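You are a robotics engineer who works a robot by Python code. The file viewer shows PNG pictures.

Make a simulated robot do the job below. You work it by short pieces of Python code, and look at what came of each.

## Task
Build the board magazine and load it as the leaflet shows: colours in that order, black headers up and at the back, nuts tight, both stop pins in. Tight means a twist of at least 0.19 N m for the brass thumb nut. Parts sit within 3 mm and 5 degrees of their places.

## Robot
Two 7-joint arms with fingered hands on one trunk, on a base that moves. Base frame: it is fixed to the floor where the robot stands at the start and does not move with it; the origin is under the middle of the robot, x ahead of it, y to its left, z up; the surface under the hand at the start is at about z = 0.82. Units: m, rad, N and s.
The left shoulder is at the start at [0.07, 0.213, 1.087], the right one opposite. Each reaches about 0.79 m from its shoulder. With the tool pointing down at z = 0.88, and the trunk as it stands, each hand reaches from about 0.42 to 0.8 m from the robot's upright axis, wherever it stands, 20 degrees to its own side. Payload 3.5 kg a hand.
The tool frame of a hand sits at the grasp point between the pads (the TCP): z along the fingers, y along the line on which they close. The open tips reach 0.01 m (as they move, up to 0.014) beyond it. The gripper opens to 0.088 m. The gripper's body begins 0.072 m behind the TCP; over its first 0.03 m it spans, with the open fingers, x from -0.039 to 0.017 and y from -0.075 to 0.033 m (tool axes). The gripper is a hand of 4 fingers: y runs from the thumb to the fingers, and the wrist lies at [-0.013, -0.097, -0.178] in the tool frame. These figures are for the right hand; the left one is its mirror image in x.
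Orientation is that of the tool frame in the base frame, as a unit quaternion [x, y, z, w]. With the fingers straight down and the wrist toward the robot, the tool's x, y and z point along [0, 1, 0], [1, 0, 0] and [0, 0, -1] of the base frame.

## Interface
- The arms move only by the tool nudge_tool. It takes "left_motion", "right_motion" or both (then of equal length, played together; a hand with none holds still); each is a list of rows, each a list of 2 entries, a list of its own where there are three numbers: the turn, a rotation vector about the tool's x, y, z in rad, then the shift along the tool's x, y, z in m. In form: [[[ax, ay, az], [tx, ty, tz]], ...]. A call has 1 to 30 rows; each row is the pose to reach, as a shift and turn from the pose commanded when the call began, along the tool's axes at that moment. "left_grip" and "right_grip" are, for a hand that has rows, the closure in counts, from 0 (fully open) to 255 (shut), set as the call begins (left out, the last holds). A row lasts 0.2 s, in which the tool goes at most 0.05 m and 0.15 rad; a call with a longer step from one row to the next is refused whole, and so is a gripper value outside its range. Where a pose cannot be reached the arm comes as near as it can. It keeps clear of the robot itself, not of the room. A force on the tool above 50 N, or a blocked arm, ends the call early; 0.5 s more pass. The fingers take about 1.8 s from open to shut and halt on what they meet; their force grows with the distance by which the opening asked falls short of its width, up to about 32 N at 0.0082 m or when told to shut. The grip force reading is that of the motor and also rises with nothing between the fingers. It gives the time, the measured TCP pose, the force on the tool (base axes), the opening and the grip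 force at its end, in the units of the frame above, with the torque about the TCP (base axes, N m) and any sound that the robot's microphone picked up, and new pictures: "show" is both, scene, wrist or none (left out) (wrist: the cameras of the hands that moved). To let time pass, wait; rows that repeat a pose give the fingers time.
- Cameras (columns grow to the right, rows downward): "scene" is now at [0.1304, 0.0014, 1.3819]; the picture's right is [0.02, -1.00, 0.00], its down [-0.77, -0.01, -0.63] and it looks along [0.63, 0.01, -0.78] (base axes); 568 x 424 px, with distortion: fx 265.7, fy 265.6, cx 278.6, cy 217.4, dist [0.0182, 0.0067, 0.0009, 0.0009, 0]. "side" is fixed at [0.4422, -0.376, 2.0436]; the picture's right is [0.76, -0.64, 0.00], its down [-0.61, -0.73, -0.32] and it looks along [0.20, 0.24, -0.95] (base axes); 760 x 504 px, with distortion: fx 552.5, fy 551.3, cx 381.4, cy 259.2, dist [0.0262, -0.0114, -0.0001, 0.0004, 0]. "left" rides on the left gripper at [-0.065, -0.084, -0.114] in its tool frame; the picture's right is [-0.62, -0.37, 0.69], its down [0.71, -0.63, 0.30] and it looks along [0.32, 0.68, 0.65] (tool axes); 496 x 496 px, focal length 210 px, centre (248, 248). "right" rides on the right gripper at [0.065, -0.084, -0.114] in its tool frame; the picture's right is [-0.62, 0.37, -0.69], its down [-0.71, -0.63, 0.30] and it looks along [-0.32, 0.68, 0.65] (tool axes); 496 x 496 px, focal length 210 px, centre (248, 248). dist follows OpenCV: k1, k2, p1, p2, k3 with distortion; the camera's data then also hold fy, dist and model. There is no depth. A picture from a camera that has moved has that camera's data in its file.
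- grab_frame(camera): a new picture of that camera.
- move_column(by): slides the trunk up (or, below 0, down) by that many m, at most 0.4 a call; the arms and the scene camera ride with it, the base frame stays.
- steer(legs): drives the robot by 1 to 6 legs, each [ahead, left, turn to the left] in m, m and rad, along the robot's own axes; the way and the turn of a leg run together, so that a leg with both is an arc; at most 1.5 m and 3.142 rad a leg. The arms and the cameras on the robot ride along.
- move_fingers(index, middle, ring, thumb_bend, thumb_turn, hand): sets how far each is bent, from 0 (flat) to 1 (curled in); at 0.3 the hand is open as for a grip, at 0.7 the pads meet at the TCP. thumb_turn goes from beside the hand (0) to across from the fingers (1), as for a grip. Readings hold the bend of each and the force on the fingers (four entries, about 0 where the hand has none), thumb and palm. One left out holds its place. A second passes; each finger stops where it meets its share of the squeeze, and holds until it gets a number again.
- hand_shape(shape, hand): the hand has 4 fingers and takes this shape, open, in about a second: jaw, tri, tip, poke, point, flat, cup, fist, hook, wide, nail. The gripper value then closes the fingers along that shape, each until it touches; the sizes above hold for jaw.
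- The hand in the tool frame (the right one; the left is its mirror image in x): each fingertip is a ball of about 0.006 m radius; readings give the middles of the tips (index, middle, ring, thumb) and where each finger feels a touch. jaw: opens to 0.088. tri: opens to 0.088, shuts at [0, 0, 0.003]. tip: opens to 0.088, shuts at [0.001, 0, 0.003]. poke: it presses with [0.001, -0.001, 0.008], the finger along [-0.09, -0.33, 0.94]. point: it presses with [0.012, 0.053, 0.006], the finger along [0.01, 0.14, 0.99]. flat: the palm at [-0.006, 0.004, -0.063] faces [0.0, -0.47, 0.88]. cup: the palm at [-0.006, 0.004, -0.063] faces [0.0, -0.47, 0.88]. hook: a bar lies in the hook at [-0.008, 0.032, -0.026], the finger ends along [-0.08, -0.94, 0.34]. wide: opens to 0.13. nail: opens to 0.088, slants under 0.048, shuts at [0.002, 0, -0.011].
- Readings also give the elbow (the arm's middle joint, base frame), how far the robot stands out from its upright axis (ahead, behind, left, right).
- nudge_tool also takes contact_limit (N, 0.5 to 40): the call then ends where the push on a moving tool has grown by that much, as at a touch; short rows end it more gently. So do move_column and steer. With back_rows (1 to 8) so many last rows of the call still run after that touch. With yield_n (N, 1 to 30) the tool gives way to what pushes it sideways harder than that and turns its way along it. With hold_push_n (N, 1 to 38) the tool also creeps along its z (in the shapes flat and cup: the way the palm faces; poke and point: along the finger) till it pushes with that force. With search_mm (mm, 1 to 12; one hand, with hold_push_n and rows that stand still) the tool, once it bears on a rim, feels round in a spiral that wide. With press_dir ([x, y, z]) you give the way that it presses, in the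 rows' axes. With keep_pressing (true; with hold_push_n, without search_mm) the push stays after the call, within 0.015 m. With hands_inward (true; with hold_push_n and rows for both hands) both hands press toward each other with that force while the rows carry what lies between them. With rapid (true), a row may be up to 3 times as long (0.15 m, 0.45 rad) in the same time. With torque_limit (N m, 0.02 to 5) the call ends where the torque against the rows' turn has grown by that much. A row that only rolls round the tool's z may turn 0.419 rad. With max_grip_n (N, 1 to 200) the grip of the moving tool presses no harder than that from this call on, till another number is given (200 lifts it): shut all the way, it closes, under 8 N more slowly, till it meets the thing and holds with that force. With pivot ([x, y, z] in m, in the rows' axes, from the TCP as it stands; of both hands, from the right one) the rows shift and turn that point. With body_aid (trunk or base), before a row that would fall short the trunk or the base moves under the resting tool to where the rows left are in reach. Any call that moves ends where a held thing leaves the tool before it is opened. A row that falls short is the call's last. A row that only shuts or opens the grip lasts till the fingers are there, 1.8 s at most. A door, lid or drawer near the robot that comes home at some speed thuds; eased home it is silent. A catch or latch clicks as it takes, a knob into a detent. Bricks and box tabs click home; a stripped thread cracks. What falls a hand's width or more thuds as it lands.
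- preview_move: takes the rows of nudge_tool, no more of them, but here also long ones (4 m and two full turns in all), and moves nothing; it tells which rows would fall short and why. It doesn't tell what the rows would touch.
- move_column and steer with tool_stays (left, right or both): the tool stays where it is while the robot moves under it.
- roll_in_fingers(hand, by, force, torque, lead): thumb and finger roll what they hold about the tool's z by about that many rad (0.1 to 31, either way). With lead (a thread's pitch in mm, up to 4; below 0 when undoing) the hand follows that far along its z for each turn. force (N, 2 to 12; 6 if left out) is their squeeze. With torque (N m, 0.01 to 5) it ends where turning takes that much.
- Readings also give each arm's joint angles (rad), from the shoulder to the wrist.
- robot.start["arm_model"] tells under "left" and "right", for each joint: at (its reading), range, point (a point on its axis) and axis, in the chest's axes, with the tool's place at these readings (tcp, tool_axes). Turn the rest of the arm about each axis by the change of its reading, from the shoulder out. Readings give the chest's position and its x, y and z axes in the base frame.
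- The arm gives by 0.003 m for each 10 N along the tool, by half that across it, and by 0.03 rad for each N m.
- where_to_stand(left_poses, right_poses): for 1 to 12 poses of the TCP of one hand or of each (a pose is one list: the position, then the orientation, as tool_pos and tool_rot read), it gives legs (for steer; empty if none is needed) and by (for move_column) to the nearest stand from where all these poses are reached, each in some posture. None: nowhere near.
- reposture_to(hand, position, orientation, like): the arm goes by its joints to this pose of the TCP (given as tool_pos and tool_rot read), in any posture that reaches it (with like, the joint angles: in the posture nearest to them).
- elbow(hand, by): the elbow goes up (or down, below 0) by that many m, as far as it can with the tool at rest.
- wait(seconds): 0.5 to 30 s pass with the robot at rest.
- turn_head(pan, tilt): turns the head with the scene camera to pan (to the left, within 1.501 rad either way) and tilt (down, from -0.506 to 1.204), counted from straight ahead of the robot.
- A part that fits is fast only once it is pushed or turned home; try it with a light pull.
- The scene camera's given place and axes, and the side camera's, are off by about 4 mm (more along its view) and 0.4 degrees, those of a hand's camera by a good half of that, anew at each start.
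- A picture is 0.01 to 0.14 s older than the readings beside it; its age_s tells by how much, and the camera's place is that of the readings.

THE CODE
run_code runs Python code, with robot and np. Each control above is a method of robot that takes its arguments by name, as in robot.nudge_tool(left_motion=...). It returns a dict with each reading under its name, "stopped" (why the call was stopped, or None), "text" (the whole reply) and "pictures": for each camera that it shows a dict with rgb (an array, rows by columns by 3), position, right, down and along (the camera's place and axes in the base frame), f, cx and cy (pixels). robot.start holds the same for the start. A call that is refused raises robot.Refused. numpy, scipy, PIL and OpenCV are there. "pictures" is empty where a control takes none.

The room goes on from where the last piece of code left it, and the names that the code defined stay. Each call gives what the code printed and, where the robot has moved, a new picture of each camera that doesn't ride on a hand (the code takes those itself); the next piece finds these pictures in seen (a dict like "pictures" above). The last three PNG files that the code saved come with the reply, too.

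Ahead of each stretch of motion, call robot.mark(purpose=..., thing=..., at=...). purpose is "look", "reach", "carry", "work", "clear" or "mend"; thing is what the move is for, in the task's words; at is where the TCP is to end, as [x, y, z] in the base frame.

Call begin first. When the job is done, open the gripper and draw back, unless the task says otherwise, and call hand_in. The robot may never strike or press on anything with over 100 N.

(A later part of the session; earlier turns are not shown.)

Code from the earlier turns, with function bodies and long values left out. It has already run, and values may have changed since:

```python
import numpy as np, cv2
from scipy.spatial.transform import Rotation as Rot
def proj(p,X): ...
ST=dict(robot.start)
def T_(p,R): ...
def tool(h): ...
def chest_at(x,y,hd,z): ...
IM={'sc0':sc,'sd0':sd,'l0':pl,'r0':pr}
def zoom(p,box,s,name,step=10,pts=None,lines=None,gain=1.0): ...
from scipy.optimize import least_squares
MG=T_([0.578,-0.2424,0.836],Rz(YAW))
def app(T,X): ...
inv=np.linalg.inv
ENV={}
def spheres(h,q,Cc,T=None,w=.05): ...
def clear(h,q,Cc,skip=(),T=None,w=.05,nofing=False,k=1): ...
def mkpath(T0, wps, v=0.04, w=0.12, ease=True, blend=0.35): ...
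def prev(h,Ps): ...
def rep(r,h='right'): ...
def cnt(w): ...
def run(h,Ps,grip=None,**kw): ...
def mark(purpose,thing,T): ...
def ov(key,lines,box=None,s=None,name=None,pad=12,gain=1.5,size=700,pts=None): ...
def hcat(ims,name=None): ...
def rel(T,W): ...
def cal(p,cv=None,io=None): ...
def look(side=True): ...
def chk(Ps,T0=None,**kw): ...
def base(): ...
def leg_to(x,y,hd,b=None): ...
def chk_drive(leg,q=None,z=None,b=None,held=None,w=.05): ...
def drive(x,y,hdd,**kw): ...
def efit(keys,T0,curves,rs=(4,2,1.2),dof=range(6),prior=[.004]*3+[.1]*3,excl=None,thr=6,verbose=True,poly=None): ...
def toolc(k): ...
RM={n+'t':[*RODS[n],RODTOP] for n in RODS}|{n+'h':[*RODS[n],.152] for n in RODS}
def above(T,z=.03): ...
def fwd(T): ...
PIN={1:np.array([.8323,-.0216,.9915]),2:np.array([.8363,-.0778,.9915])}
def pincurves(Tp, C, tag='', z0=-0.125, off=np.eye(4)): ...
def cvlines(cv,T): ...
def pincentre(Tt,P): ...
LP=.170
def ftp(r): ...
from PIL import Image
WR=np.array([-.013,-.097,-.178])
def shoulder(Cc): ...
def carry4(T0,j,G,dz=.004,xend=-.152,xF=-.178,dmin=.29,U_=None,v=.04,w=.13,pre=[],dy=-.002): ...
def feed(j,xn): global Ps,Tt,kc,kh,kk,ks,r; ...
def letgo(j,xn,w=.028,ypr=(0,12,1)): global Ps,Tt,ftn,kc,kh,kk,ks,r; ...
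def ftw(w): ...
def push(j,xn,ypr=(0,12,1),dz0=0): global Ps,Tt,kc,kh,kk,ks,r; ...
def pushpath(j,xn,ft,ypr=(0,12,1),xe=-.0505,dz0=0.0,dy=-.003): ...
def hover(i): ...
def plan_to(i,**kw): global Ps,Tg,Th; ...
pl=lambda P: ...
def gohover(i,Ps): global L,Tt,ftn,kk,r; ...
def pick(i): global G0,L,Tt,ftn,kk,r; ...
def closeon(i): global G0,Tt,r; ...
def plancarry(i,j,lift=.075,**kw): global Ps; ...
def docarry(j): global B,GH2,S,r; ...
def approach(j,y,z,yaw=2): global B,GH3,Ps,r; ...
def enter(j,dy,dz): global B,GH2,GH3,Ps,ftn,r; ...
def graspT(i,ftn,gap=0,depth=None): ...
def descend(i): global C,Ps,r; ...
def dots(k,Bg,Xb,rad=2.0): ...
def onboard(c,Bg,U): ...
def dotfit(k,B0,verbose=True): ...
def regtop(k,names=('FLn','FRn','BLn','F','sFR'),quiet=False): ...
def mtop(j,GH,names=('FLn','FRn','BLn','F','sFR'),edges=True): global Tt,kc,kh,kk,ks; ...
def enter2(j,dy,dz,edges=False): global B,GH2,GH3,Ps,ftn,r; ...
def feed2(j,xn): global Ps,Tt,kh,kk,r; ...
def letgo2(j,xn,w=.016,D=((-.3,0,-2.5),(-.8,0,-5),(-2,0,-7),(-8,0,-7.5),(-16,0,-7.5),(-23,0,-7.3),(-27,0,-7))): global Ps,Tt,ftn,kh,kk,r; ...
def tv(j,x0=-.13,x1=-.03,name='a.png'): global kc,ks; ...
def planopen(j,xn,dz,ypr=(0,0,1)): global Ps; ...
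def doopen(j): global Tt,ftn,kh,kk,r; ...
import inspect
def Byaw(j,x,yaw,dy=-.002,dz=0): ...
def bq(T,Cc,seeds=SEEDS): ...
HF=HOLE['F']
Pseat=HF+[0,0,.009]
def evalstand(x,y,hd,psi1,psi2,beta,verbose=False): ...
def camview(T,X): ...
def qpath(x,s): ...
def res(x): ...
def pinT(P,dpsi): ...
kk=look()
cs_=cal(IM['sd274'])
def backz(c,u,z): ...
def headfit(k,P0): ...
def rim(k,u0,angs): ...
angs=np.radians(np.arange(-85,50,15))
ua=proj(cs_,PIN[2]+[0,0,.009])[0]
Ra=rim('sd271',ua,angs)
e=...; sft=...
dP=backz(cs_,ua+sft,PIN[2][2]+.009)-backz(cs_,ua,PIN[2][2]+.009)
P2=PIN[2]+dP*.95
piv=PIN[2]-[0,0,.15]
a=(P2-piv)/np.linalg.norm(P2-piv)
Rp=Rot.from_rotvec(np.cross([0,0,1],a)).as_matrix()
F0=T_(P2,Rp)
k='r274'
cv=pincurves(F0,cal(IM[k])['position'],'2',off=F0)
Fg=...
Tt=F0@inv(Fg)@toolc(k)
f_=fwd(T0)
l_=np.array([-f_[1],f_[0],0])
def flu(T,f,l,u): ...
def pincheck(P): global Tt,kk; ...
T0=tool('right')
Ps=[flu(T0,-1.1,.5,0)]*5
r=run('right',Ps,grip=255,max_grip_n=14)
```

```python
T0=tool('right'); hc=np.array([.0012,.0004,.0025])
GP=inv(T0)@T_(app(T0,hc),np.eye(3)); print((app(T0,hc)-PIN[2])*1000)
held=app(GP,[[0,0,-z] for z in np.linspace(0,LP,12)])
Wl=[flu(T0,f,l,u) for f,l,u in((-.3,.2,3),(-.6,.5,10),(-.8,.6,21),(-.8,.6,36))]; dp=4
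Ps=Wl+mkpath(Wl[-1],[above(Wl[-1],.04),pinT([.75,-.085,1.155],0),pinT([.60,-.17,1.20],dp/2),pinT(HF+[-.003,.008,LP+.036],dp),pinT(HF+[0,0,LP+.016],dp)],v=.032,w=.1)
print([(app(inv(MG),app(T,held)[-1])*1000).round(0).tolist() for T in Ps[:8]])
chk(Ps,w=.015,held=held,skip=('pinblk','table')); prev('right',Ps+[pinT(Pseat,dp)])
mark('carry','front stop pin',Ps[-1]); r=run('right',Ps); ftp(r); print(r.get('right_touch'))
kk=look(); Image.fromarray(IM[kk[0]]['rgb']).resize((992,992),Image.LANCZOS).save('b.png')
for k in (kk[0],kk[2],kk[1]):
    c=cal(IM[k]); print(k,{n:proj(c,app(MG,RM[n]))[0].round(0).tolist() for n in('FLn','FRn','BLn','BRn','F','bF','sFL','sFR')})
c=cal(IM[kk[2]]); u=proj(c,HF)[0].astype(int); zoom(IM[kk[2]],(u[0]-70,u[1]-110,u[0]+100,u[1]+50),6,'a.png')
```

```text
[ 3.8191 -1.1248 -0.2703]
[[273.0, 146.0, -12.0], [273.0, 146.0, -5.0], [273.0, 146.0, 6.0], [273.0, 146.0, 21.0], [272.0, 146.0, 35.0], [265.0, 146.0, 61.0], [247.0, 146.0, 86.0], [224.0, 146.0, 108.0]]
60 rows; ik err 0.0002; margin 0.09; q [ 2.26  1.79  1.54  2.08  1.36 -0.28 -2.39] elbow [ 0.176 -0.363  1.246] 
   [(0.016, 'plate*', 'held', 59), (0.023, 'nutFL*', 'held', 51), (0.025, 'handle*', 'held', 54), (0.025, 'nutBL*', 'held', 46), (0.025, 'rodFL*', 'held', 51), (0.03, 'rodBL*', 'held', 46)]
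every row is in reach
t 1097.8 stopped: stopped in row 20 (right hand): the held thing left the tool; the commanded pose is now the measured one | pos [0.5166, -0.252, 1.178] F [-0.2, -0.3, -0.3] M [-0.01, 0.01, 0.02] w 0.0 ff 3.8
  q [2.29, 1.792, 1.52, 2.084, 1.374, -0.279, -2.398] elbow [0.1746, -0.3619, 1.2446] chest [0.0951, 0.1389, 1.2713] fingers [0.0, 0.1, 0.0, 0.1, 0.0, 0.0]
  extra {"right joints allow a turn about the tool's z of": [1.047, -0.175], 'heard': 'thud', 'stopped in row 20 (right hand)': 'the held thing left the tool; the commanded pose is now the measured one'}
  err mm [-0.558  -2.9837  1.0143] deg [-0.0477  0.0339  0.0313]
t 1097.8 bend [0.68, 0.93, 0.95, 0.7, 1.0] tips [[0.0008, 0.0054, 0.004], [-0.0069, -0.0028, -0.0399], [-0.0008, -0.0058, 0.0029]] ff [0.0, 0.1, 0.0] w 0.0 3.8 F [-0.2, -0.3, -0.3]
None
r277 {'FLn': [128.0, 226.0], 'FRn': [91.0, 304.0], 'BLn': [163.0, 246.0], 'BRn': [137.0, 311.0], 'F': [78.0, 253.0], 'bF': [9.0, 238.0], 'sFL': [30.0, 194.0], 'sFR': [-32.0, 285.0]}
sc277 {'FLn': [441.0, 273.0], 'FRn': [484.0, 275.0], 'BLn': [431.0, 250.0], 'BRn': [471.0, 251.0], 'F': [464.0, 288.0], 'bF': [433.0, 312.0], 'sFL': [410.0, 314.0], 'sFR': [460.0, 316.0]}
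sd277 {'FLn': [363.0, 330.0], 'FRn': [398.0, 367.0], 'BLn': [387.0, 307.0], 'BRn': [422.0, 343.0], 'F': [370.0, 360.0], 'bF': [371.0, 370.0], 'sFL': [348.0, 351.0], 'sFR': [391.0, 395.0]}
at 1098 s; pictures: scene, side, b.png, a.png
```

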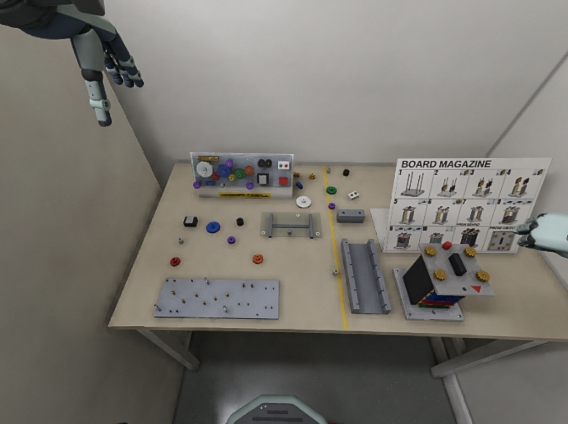

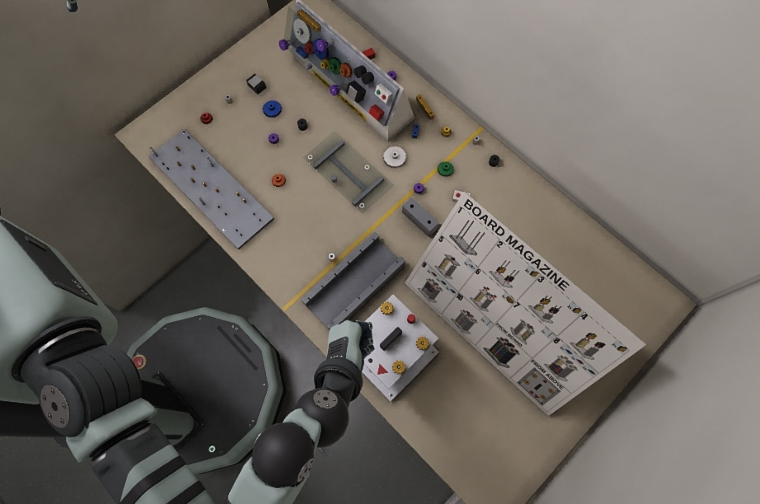

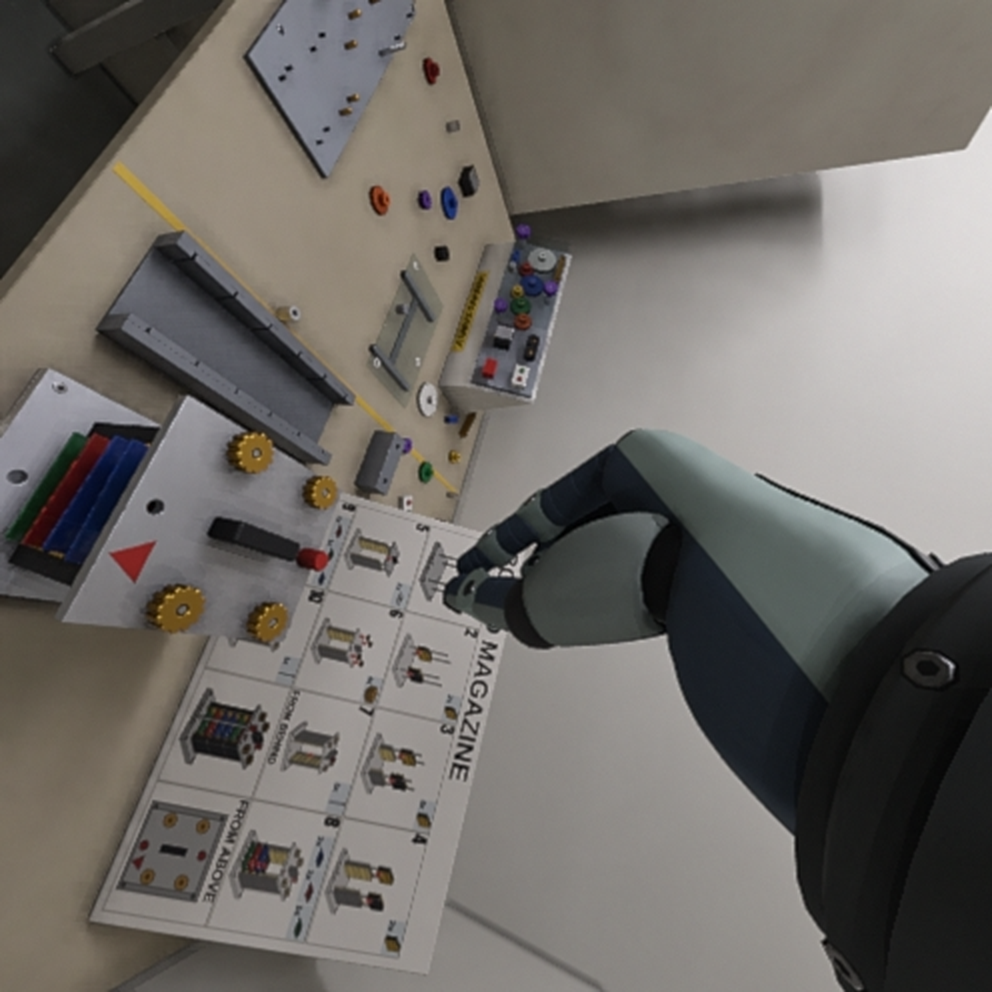

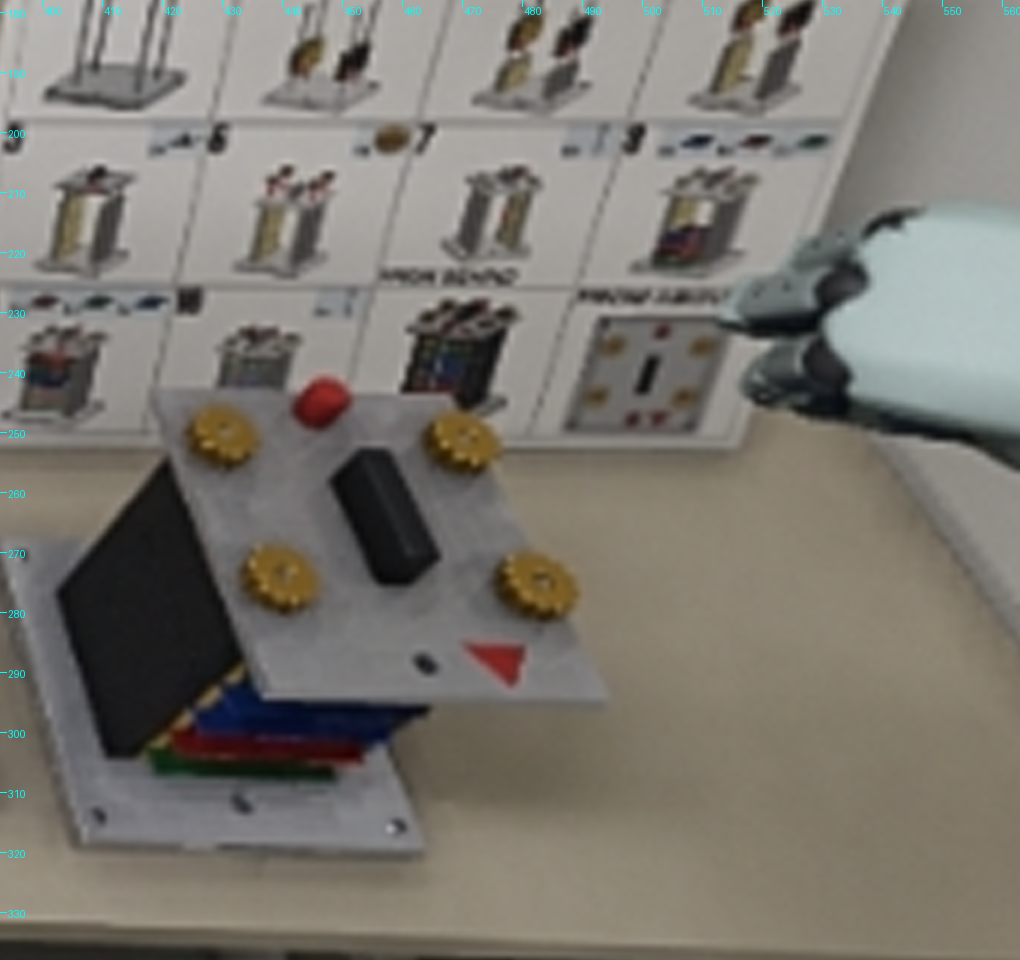

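```python
kk=look()
pl=robot.grab_frame(camera='left')['pictures']['left']
def gam(im,g=.6): return (255*(im/255.)**g).astype(np.uint8)
Image.fromarray(gam(IM[kk[1]]['rgb'])).resize((1520,1008),Image.LANCZOS).save('a.png')
Image.fromarray(gam(IM[kk[2]]['rgb'])).resize((1420,1060),Image.LANCZOS).save('b.png')
Image.fromarray(gam(pl['rgb'])).resize((992,992),Image.LANCZOS).save('c.png')
```

```text
at 1102 s; pictures: a.png, b.png, c.png
```

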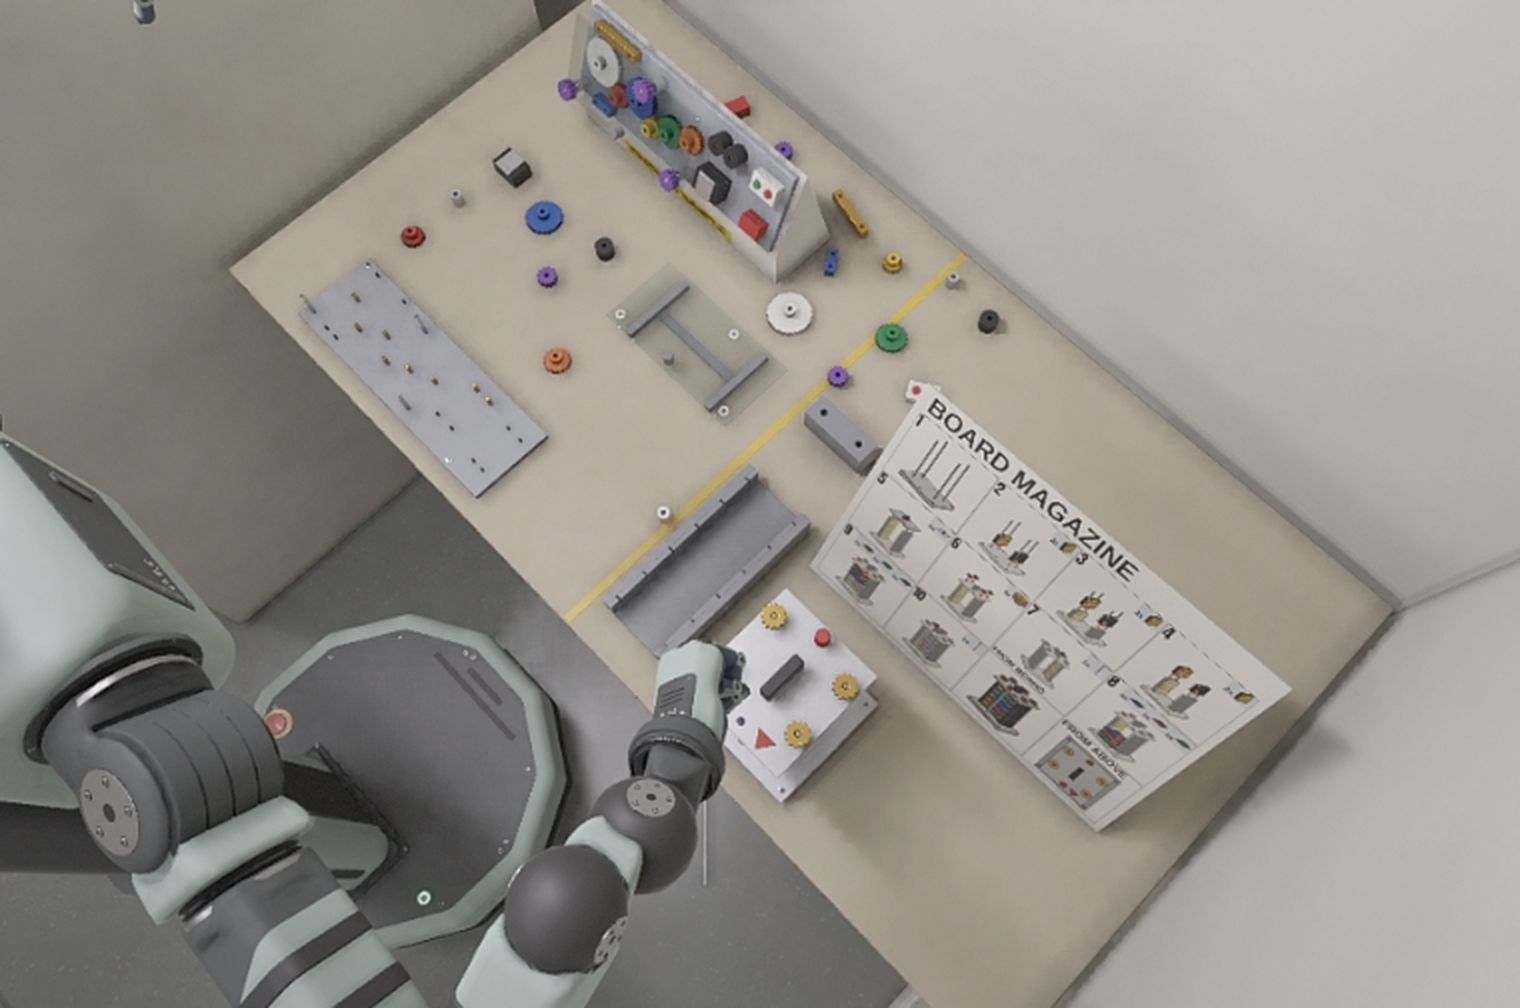

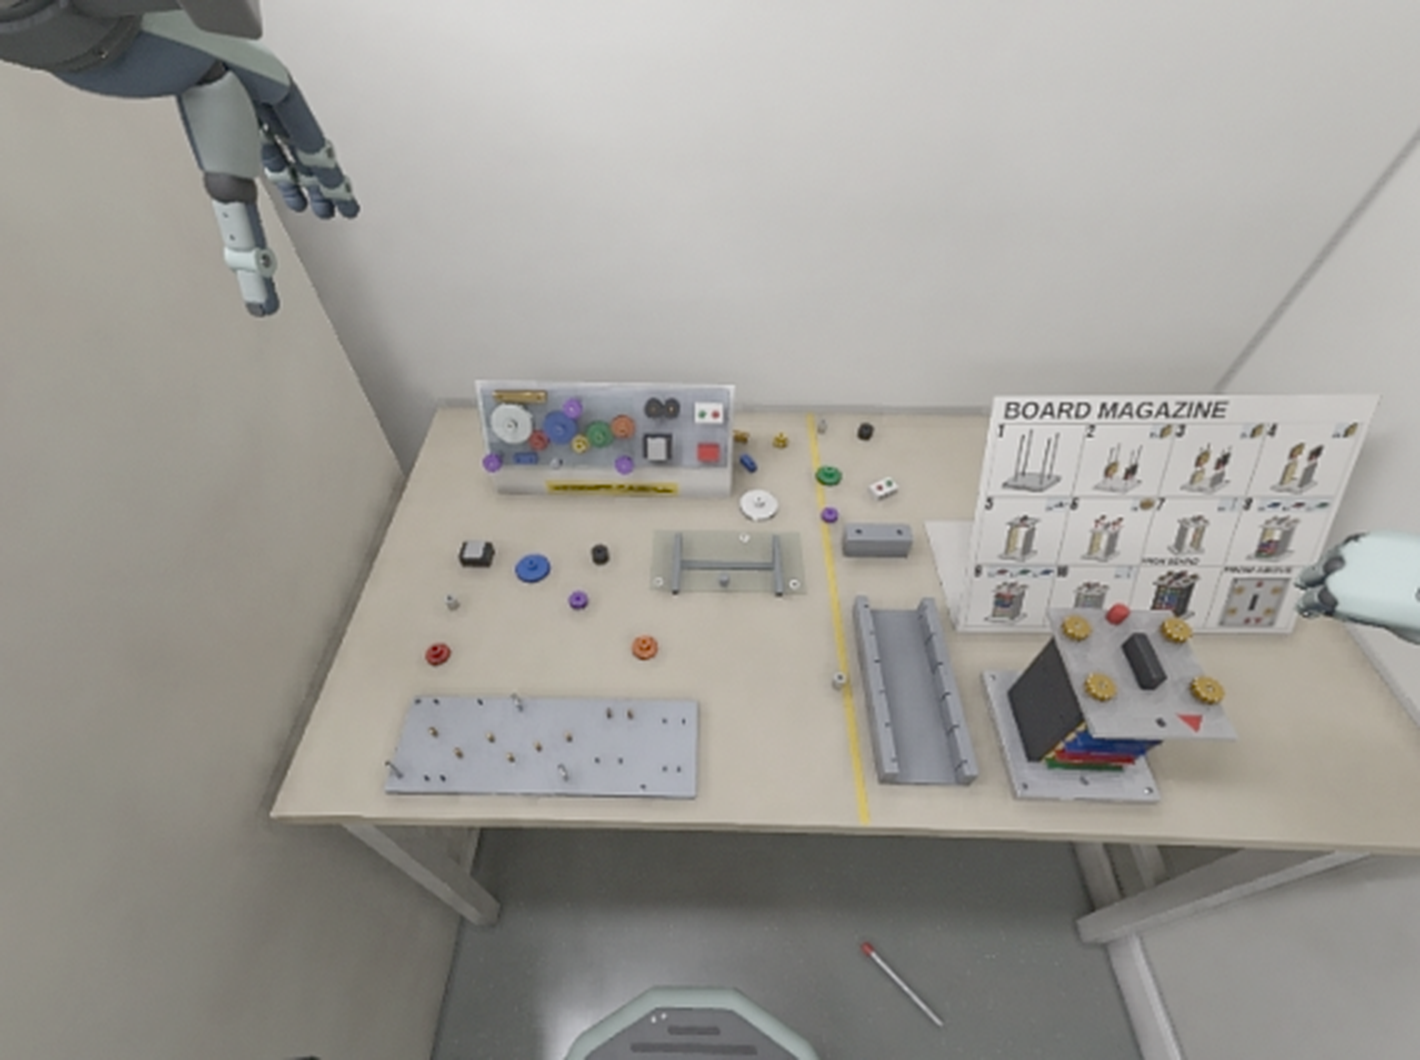

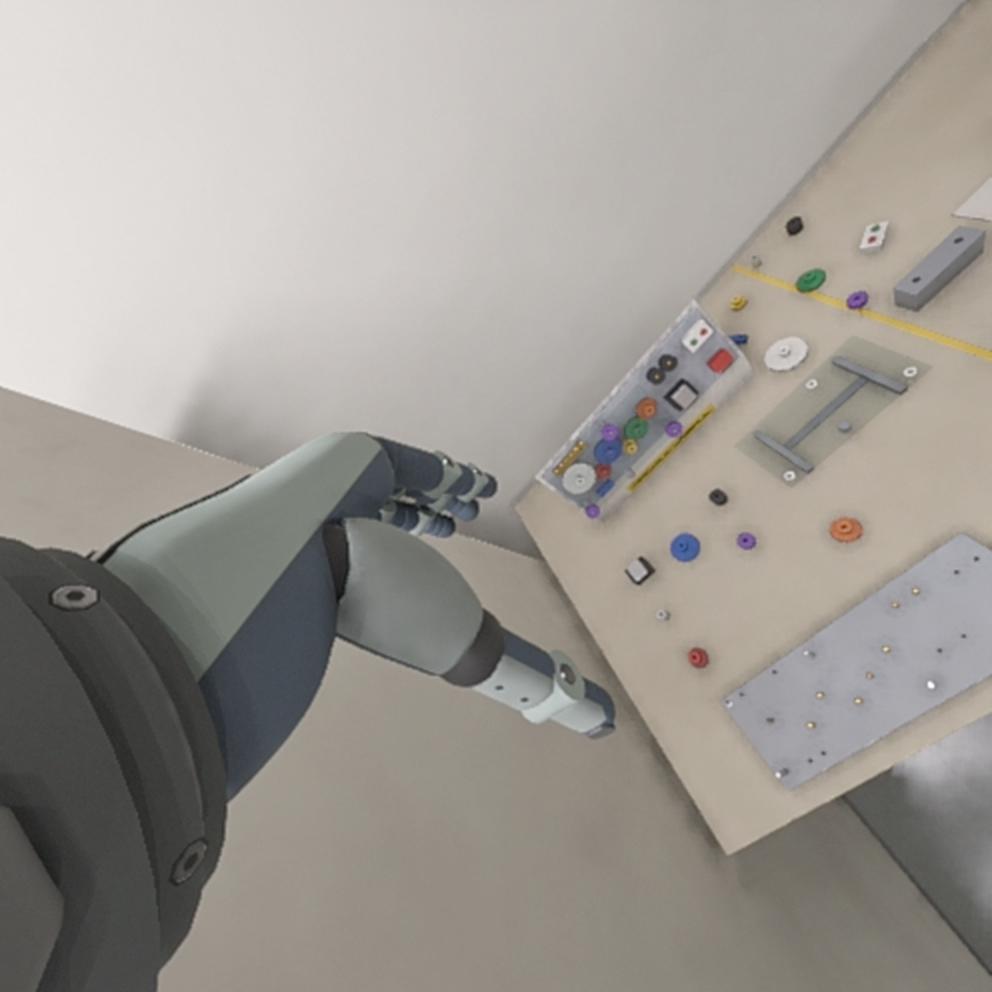

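```python
k1=kk; kk=look()
hcat([zoom(IM[k1[2]],(335,368,390,420),12,None,gain=1.8),zoom(IM[kk[2]],(335,368,390,420),12,None,gain=1.8)],'a.png')
c=cal(IM[kk[2]])
def backz(c,u,z):
    s=least_squares(lambda p:proj(c,np.array([p[0],p[1],z]))[0]-np.array(u),[.45,-.2]); return np.array([*s.x,z])
Hd=backz(c,(346.6,379.6),.0075); Tp=backz(c,(376.6,409.4),.004); print(Hd,Tp,np.linalg.norm(Hd-Tp))
def pose7(T): return [float(x) for x in T[:3,3]]+[float(x) for x in Rot.from_matrix(T[:3,:3]).as_quat()]
for yaw in(0,90,180,270):
    R=Rot.from_euler('Z',yaw,degrees=True).as_matrix()@np.array([[0,1,0],[1,0,0],[0,0,-1]]).T
    T=T_([Hd[0],Hd[1],.008],R)
    try:
        w=robot.where_to_stand(right_poses=[pose7(T)]); print(yaw,w['text'][:300])
    except Exception as e: print(yaw,e)
print(robot.start['text'][:3000])
```

```text
[ 0.4672 -0.176   0.0075] [ 0.3619 -0.3081  0.004 ] 0.16902737398409068
0 legs: []
by: -0.7
90 legs: []
by: -0.8
180 legs: [[0.075, 0.0, 0.0]]
by: -0.8
270 legs: []
by: -0.7
time: 0.0
left_tool_pos: [0.4581, 0.21, 1.2094]
left_tool_rot: [0.707, 0.707, 0.0, 0.0]
left_wrist_force: [-0.2, -0.2, -0.3]
left_wrist_torque: [0.02, 0.01, 0.01]
left_gripper_width: 0.0876
left_finger_force: 0.0
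left_shape: jaw
left_bend: [0.3, 0.3, 0.3, 0.3, 0.97]
left_finger forces: [0.0, 0.1, 0.1, 0.0, 0.1, 0.0]
left_fingertips: [[-0.005, 0.0491, 0.0022], [0.0085, 0.0495, 0.0026], [0.0227, 0.0501, 0.0008], [-0.0002, -0.0498, 0.0003]]
left_joint angles: [2.965, 0.524, 0.866, 1.646, 1.248, -0.606, -0.578]
left_elbow: [0.1357, 0.3421, 1.3463]
right_tool_pos: [0.5226, -0.208, 1.1533]
right_tool_rot: [0.707, 0.708, -0.001, 0.0]
right_wrist_force: [-0.4, -1.0, 0.2]
right_wrist_torque: [0.03, -0.01, -0.02]
right_gripper_width: 0.0877
right_finger_force: 0.0
right_shape: jaw
right_bend: [0.3, 0.3, 0.3, 0.3, 0.97]
right_finger forces: [0.0, 0.1, 0.0, 0.0, 0.0, 0.1]
right_fingertips: [[0.0054, 0.0496, 0.0016], [-0.0087, 0.0503, 0.0029], [-0.0233, 0.0505, 0.0], [0.0, -0.0497, 0.0011]]
right_joint angles: [2.965, 0.293, 0.391, 1.682, 0.602, -0.618, -0.309]
right_elbow: [0.1483, -0.2881, 1.3658]
trunk travel left (down, up): [-0.65, 0.19]
robot x, y, heading: [0.001, -0.0029, 0.001]
stands out: [0.586, 0.265, 0.419, 0.356]
chest position: [0.0025, 0.0013, 1.0861]
chest axes: [[1.0, 0.0, -0.0023], [0.0, 1.0, -0.0001], [0.0023, 0.0001, 1.0]]
head pan, tilt: [0.016, 0.885]
at 1102 s; pictures: scene, side, a.png
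```

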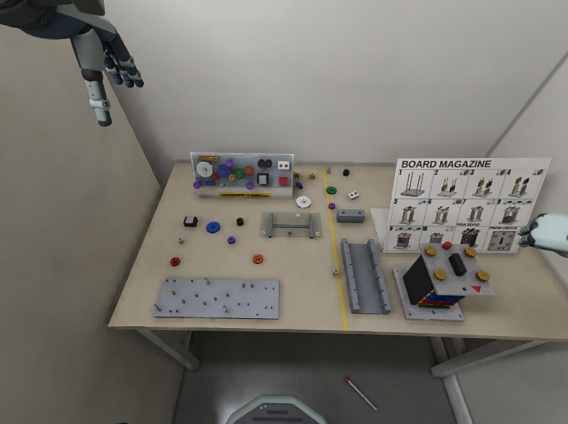

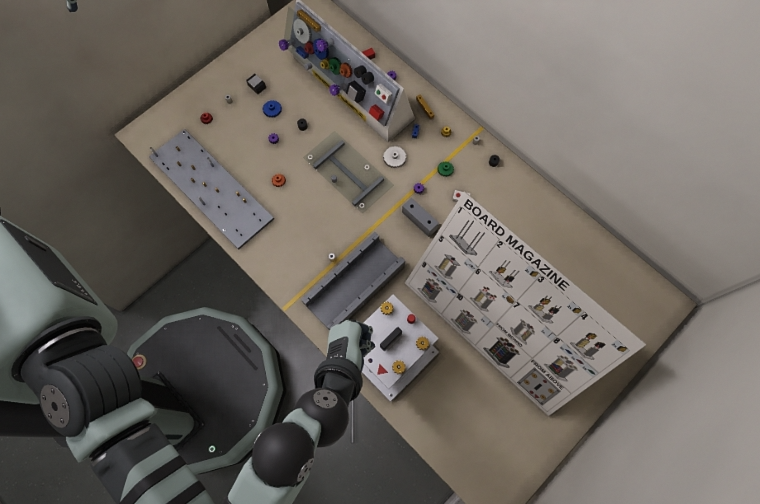

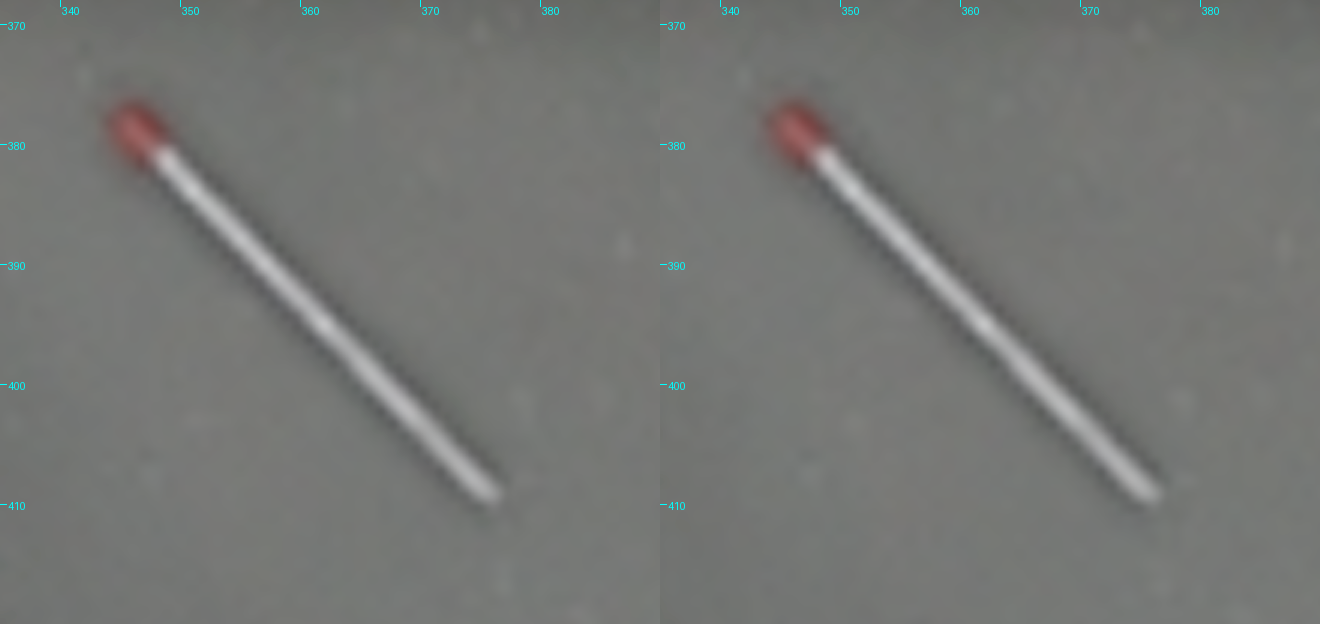

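```python
for n in('table','wallL','wallR','wallB'):
    Ti,h=ENV[n]; T=inv(Ti); print(n,T[:3,3].round(3),h.round(3),np.degrees(np.arctan2(T[1,0],T[0,0])).round(1))
print([k for k in IM if k.startswith('sd')][:8], ST.get('trunk travel left (down, up)'), ST.get('stands out'), ST['left_tool_pos'], ST['left_elbow'])
sk=[k for k in IM if k.startswith('sd')]
o=[]
for k in (sk[0],kk[1]):
    c=cal(IM[k]); th=np.linspace(0,2*np.pi,40); L=[]
    for z in(0.,.25):
        L.append(proj(c,np.c_[-.14+.29*np.cos(th),.02+.29*np.sin(th),0*th+z]))
    b=base(); L.append(proj(c,np.c_[b[0]+.27*np.cos(th),b[1]+.27*np.sin(th),0*th+.2]))
    o.append(zoom(IM[k],(0,200,400,504),2,None,lines=L,gain=1.6))
hcat(o,'a.png')
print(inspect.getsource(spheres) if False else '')
```

```text
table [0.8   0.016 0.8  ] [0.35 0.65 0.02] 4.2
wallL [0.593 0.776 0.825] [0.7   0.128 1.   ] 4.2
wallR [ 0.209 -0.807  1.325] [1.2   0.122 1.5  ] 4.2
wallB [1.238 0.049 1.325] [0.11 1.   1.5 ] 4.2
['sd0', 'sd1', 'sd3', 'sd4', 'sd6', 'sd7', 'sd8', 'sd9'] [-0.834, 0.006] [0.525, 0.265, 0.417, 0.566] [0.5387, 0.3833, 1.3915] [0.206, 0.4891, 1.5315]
at 1102 s; pictures: a.png
```

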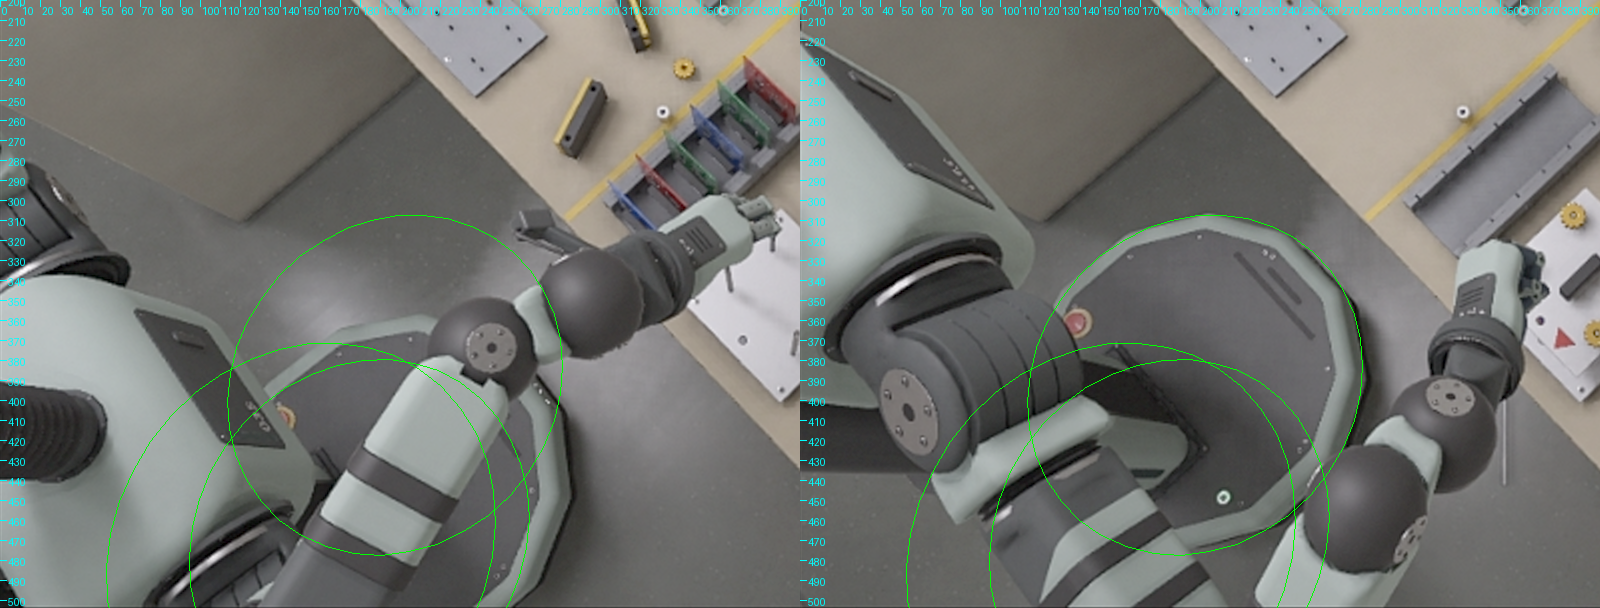

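```python
cS=cal(IM[kk[2]])
Hd=backz(cS,(346.1,378.9),.0075); Tp=backz(cS,(376.2,409.6),.004); print(Hd,Tp,np.linalg.norm(Hd-Tp))
ax=(Hd-Tp); ax[2]=0; ax/=np.linalg.norm(ax); print(np.degrees(np.arctan2(ax[1],ax[0])))
def downT(P,yaw):  # tool z down, y along yaw (deg)
    return T_(P,Rot.from_euler('Z',yaw,degrees=True).as_matrix()@np.array([[0,1,0],[1,0,0],[0,0,-1.]]))
YF=np.degrees(np.arctan2(ax[1],ax[0]))-90; Gp=Hd-ax*.025
TF=downT([Gp[0],Gp[1],.0095],YF); print(TF.round(3))
TA=downT([Tp[0],Tp[1],.17],YF)
SE=[np.array(s) for s in([1.5,.8,1.,1.3,0,.3,-1.3],[1.,.6,1.,1.,0,.3,-1.],[2.5,.4,.4,1.6,.6,-.6,-.3],[2.,1.2,1.,1.8,1,-.3,-1.3],[2,1.2,1,1.5,1,-.5,0])]
qL=np.array(ST['left_joint angles'])
for (x,y,hd) in((-.14,.12,4.3),(-.14,.06,2),(-.13,0,0),(-.12,.06,8)):
    print((x,y,hd),'left',min(clear('left',qL,chest_at(x,y,np.radians(hd),z),w=.088) for z in np.arange(.44,1.27,.03)))
    for z in(.46,.52):
        Cc=chest_at(x,y,np.radians(hd),z); o=[]
        for T in(TF,TA):
            m,q=bq(T,Cc,SE); o.append((round(m,2),round(float(np.linalg.norm(app(T,WR)-shoulder(Cc))),3),None if q is None else q.round(2).tolist()))
        print('  ',z,o)
    Cc=chest_at(x,y,np.radians(hd),1.27)
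    for yaw in(0,30,55):
        o=[]
        for T in(downT(HF+[0,0,.18],yaw),downT(HF+[0,0,.012],yaw)):
            m,q=bq(T,Cc,SE); o.append((round(m,2),round(float(np.linalg.norm(app(T,WR)-shoulder(Cc))),3),None if q is None else q.round(2).tolist()))
        print('   hole',yaw,o)
```

```text
[ 0.47   -0.1737  0.0075] [ 0.3609 -0.3061  0.004 ] 0.171590961028465
50.53138521690285
[[ 0.636  0.772  0.     0.454]
 [ 0.772 -0.636  0.    -0.193]
 [ 0.     0.    -1.     0.01 ]
 [ 0.     0.     0.     1.   ]]
(-0.14, 0.12, 4.3) left (0.063, 'table', 'finger')
   0.46 [(0.76, 0.51, [1.46, 0.54, 0.77, 1.17, 0.71, 0.43, -0.05]), (0.61, 0.39, [2.36, 0.82, 0.05, 1.87, 0.59, 0.38, -0.03])]
   0.52 [(0.86, 0.544, [1.07, 0.58, 1.34, 0.9, 0.61, 0.61, -0.55]), (0.73, 0.412, [2.12, 0.81, 0.11, 1.78, 0.49, 0.46, -0.02])]
   hole 0 [(0.6, 0.514, [2.22, 0.78, 0.78, 1.1, 0.87, -0.29, -1.07]), (0.95, 0.516, [1.88, 0.83, 0.75, 1.17, 0.51, -0.09, -1.0])]
   hole 30 [(0.78, 0.549, [2.14, 0.73, 0.68, 0.84, 0.68, -0.78, -1.52]), (0.9, 0.552, [1.88, 0.71, 0.31, 0.94, -0.09, -0.59, -1.06])]
   hole 55 [(0.35, 0.59, [1.91, 0.61, 0.45, 0.39, -0.06, -1.38, -1.31]), (0.22, 0.592, [1.51, 0.58, 0.71, 0.25, 0.08, -1.21, -1.6])]
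(-0.14, 0.06, 2) left (0.059, 'table', 'finger')
   0.46 [(0.65, 0.514, [1.45, 0.34, 0.8, 1.11, 0.82, 0.42, 0.07]), (0.58, 0.375, [2.25, 0.6, 0.19, 1.93, 0.68, 0.39, 0.23])]
   0.52 [(0.79, 0.548, [1.06, 0.4, 1.43, 0.84, 0.68, 0.7, -0.55]), (0.68, 0.397, [2.05, 0.59, 0.22, 1.84, 0.61, 0.48, 0.23])]
   hole 0 [(0.6, 0.504, [2.36, 0.46, 0.29, 1.27, 0.41, -0.4, -0.56]), (0.91, 0.507, [1.87, 0.69, 0.79, 1.23, 0.55, -0.01, -0.87])]
   hole 30 [(0.79, 0.535, [2.14, 0.65, 0.77, 0.98, 0.68, -0.65, -1.39]), (1.0, 0.537, [1.81, 0.7, 0.76, 1.04, 0.35, -0.44, -1.34])]
   hole 55 [(0.66, 0.574, [2.05, 0.53, 0.4, 0.7, -0.04, -1.16, -1.24]), (0.61, 0.576, [1.68, 0.57, 0.7, 0.65, 0.19, -0.94, -1.61])]
(-0.13, 0, 0) left (0.046, 'table', 'finger')
   0.46 [(0.54, 0.517, [1.42, 0.15, 0.83, 1.05, 0.93, 0.42, 0.17]), (0.52, 0.361, [2.2, 0.39, 0.32, 1.99, 0.79, 0.37, 0.47])]
   0.52 [(0.65, 0.551, [1.02, 0.24, 1.51, 0.79, 0.72, 0.82, -0.56]), (0.62, 0.384, [2.0, 0.38, 0.33, 1.89, 0.74, 0.47, 0.48])]
   hole 0 [(0.6, 0.492, [2.36, 0.33, 0.38, 1.35, 0.45, -0.34, -0.43]), (0.86, 0.494, [1.86, 0.55, 0.82, 1.31, 0.61, 0.08, -0.74])]
   hole 30 [(0.77, 0.517, [2.14, 0.57, 0.86, 1.13, 0.69, -0.52, -1.27]), (1.0, 0.52, [1.83, 0.6, 0.8, 1.17, 0.38, -0.3, -1.25])]
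   hole 55 [(0.83, 0.554, [2.13, 0.44, 0.42, 0.92, -0.01, -1.0, -1.17]), (0.85, 0.557, [1.8, 0.45, 0.41, 0.88, -0.17, -0.76, -1.22])]
(-0.12, 0.06, 8) left (0.062, 'table', 'finger')
   0.46 [(0.72, 0.479, [1.62, 0.32, 0.37, 1.39, 0.68, 0.37, 0.46]), (0.43, 0.341, [2.4, 0.78, 0.05, 2.09, 0.72, 0.49, 0.21])]
   0.52 [(0.75, 0.516, [1.31, 0.46, 0.79, 1.12, 0.72, 0.53, 0.09]), (0.53, 0.365, [2.15, 0.77, 0.1, 1.99, 0.61, 0.59, 0.21])]
   hole 0 [(0.48, 0.466, [2.32, 0.9, 0.85, 1.41, 0.99, -0.09, -0.93]), (0.86, 0.469, [1.96, 0.95, 0.77, 1.46, 0.61, 0.12, -0.9])]
   hole 30 [(0.64, 0.499, [2.29, 0.91, 0.78, 1.23, 0.82, -0.49, -1.46]), (1.04, 0.501, [1.93, 0.97, 0.74, 1.29, 0.43, -0.3, -1.42])]
   hole 55 [(0.75, 0.538, [2.22, 0.77, 0.63, 0.95, 0.68, -0.97, -1.81]), (0.99, 0.541, [1.93, 0.76, 0.28, 1.03, -0.17, -0.77, -1.35])]
at 1102 s; pictures: none, as the robot has not moved
```

```python
SX,SY,SH=-.125,.06,8
leg=leg_to(SX,SY,np.radians(SH)); Te=chk_drive(leg,w=.01)
qR=np.array(ST['right_joint angles'])
print(min(clear('right',qR,chest_at(SX,SY,np.radians(SH),z),w=.088) for z in np.arange(.46,1.27,.03)),min(clear('left',qL,chest_at(SX,SY,np.radians(SH),z),w=.088) for z in np.arange(.46,1.27,.03)))
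mark('mend','front stop pin',Te); r=drive(SX,SY,SH)
b=base(); qR=np.array(ST['right_joint angles'])
print(min(clear('right',qR,chest_at(*b,z),w=.088) for z in np.arange(.46,1.27,.03)),min(clear('left',qL,chest_at(*b,z),w=.088) for z in np.arange(.46,1.27,.03)),ST['stands out'],ST['left_tool_pos'])
```

```text
drive [-0.224 -0.056  0.062] [(0.078, 'wallL', 'upper', 'L'), (0.163, 'handle', 'finger'), (0.198, 'plate', 'finger'), (0.214, 'wallR', 'upper'), (0.392, 'column')] end tcp [ 0.3185 -0.3023  1.1803]
(0.107, 'table', 'finger') (0.067, 'table', 'finger')
t 1104.0 stopped: None | pos [0.3175, -0.306, 1.1779] F [-0.1, 0.1, -0.4] M [0.0, -0.03, 0.02] w 0.0 ff 14.3
  q [2.29, 1.792, 1.52, 2.087, 1.372, -0.278, -2.396] elbow [-0.0159, -0.4385, 1.246] chest [-0.1265, 0.0591, 1.2715] fingers [0.1, 0.1, 0.0, 0.0, 0.0, 0.0]
  base [-0.1254, 0.0581, 0.138] 7.906817572805362
(0.108, 'table', 'finger') (0.067, 'table', 'finger') [0.523, 0.265, 0.417, 0.567] [0.2996, 0.329, 1.3906]
at 1104 s; pictures: scene, side
```

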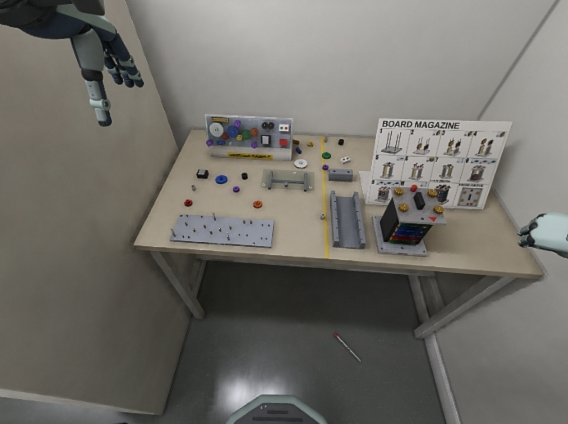

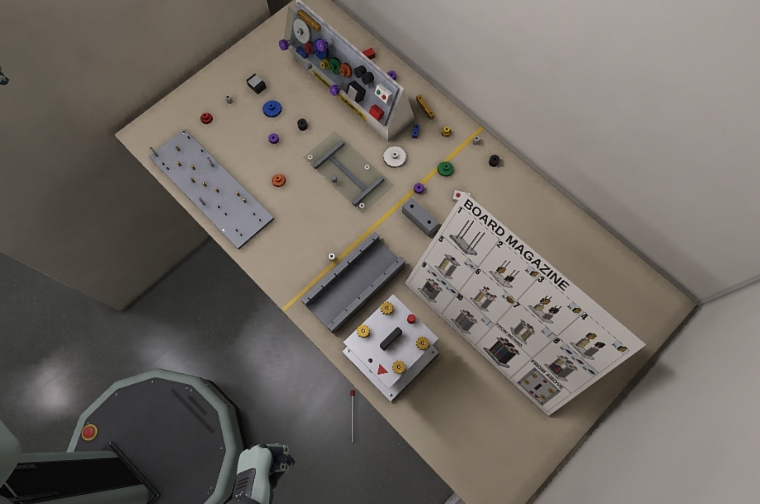

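```python
T0=tool('right'); mark('mend','front stop pin',above(T0,-.79))
r=rep(robot.move_column(by=-.4)); kmid=look()
if not r['stopped']: r=rep(robot.move_column(by=-.39))
kk=look(); print(ST['chest position'],ST['trunk travel left (down, up)'])
c=cal(IM[kmid[2]]); u=proj(c,app(MG,[-.04,0,.08]))[0].astype(int); zoom(IM[kmid[2]],(u[0]-60,u[1]-60,u[0]+60,u[1]+50),9,'b.png',gain=1.5)
o=[]
for k in(kk[1],kk[2]):
    c=cal(IM[k]); u=proj(c,np.array([Hd,Tp])); m=u.mean(0).astype(int); o.append(zoom(IM[k],(m[0]-38,m[1]-38,m[0]+38,m[1]+38),10,None,pts=u,gain=1.8))
hcat(o,'a.png')
```

```text
t 1109.5 stopped: None | pos [0.317, -0.305, 0.7782] F [-0.4, 0.8, -0.9] M [-0.02, 0.0, -0.01] w 0.0 ff 13.9
  q [2.299, 1.792, 1.515, 2.087, 1.375, -0.278, -2.395] elbow [-0.0164, -0.4365, 0.8459] chest [-0.1257, 0.0586, 0.8714] fingers [0.0, 0.1, 0.0, 0.0, 0.1, 0.0]
t 1114.6 stopped: None | pos [0.3169, -0.3046, 0.3882] F [0.6, -0.1, -1.4] M [-0.03, 0.0, -0.01] w 0.0 ff 14.0
  q [2.285, 1.794, 1.518, 2.087, 1.368, -0.276, -2.396] elbow [-0.0137, -0.4359, 0.4586] chest [-0.1268, 0.0599, 0.4834] fingers [0.0, 0.0, 0.1, 0.0, 0.0, 0.0]
[-0.1268, 0.0599, 0.4834] [-0.044, 0.796]
at 1115 s; pictures: scene, side, b.png, a.png
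```

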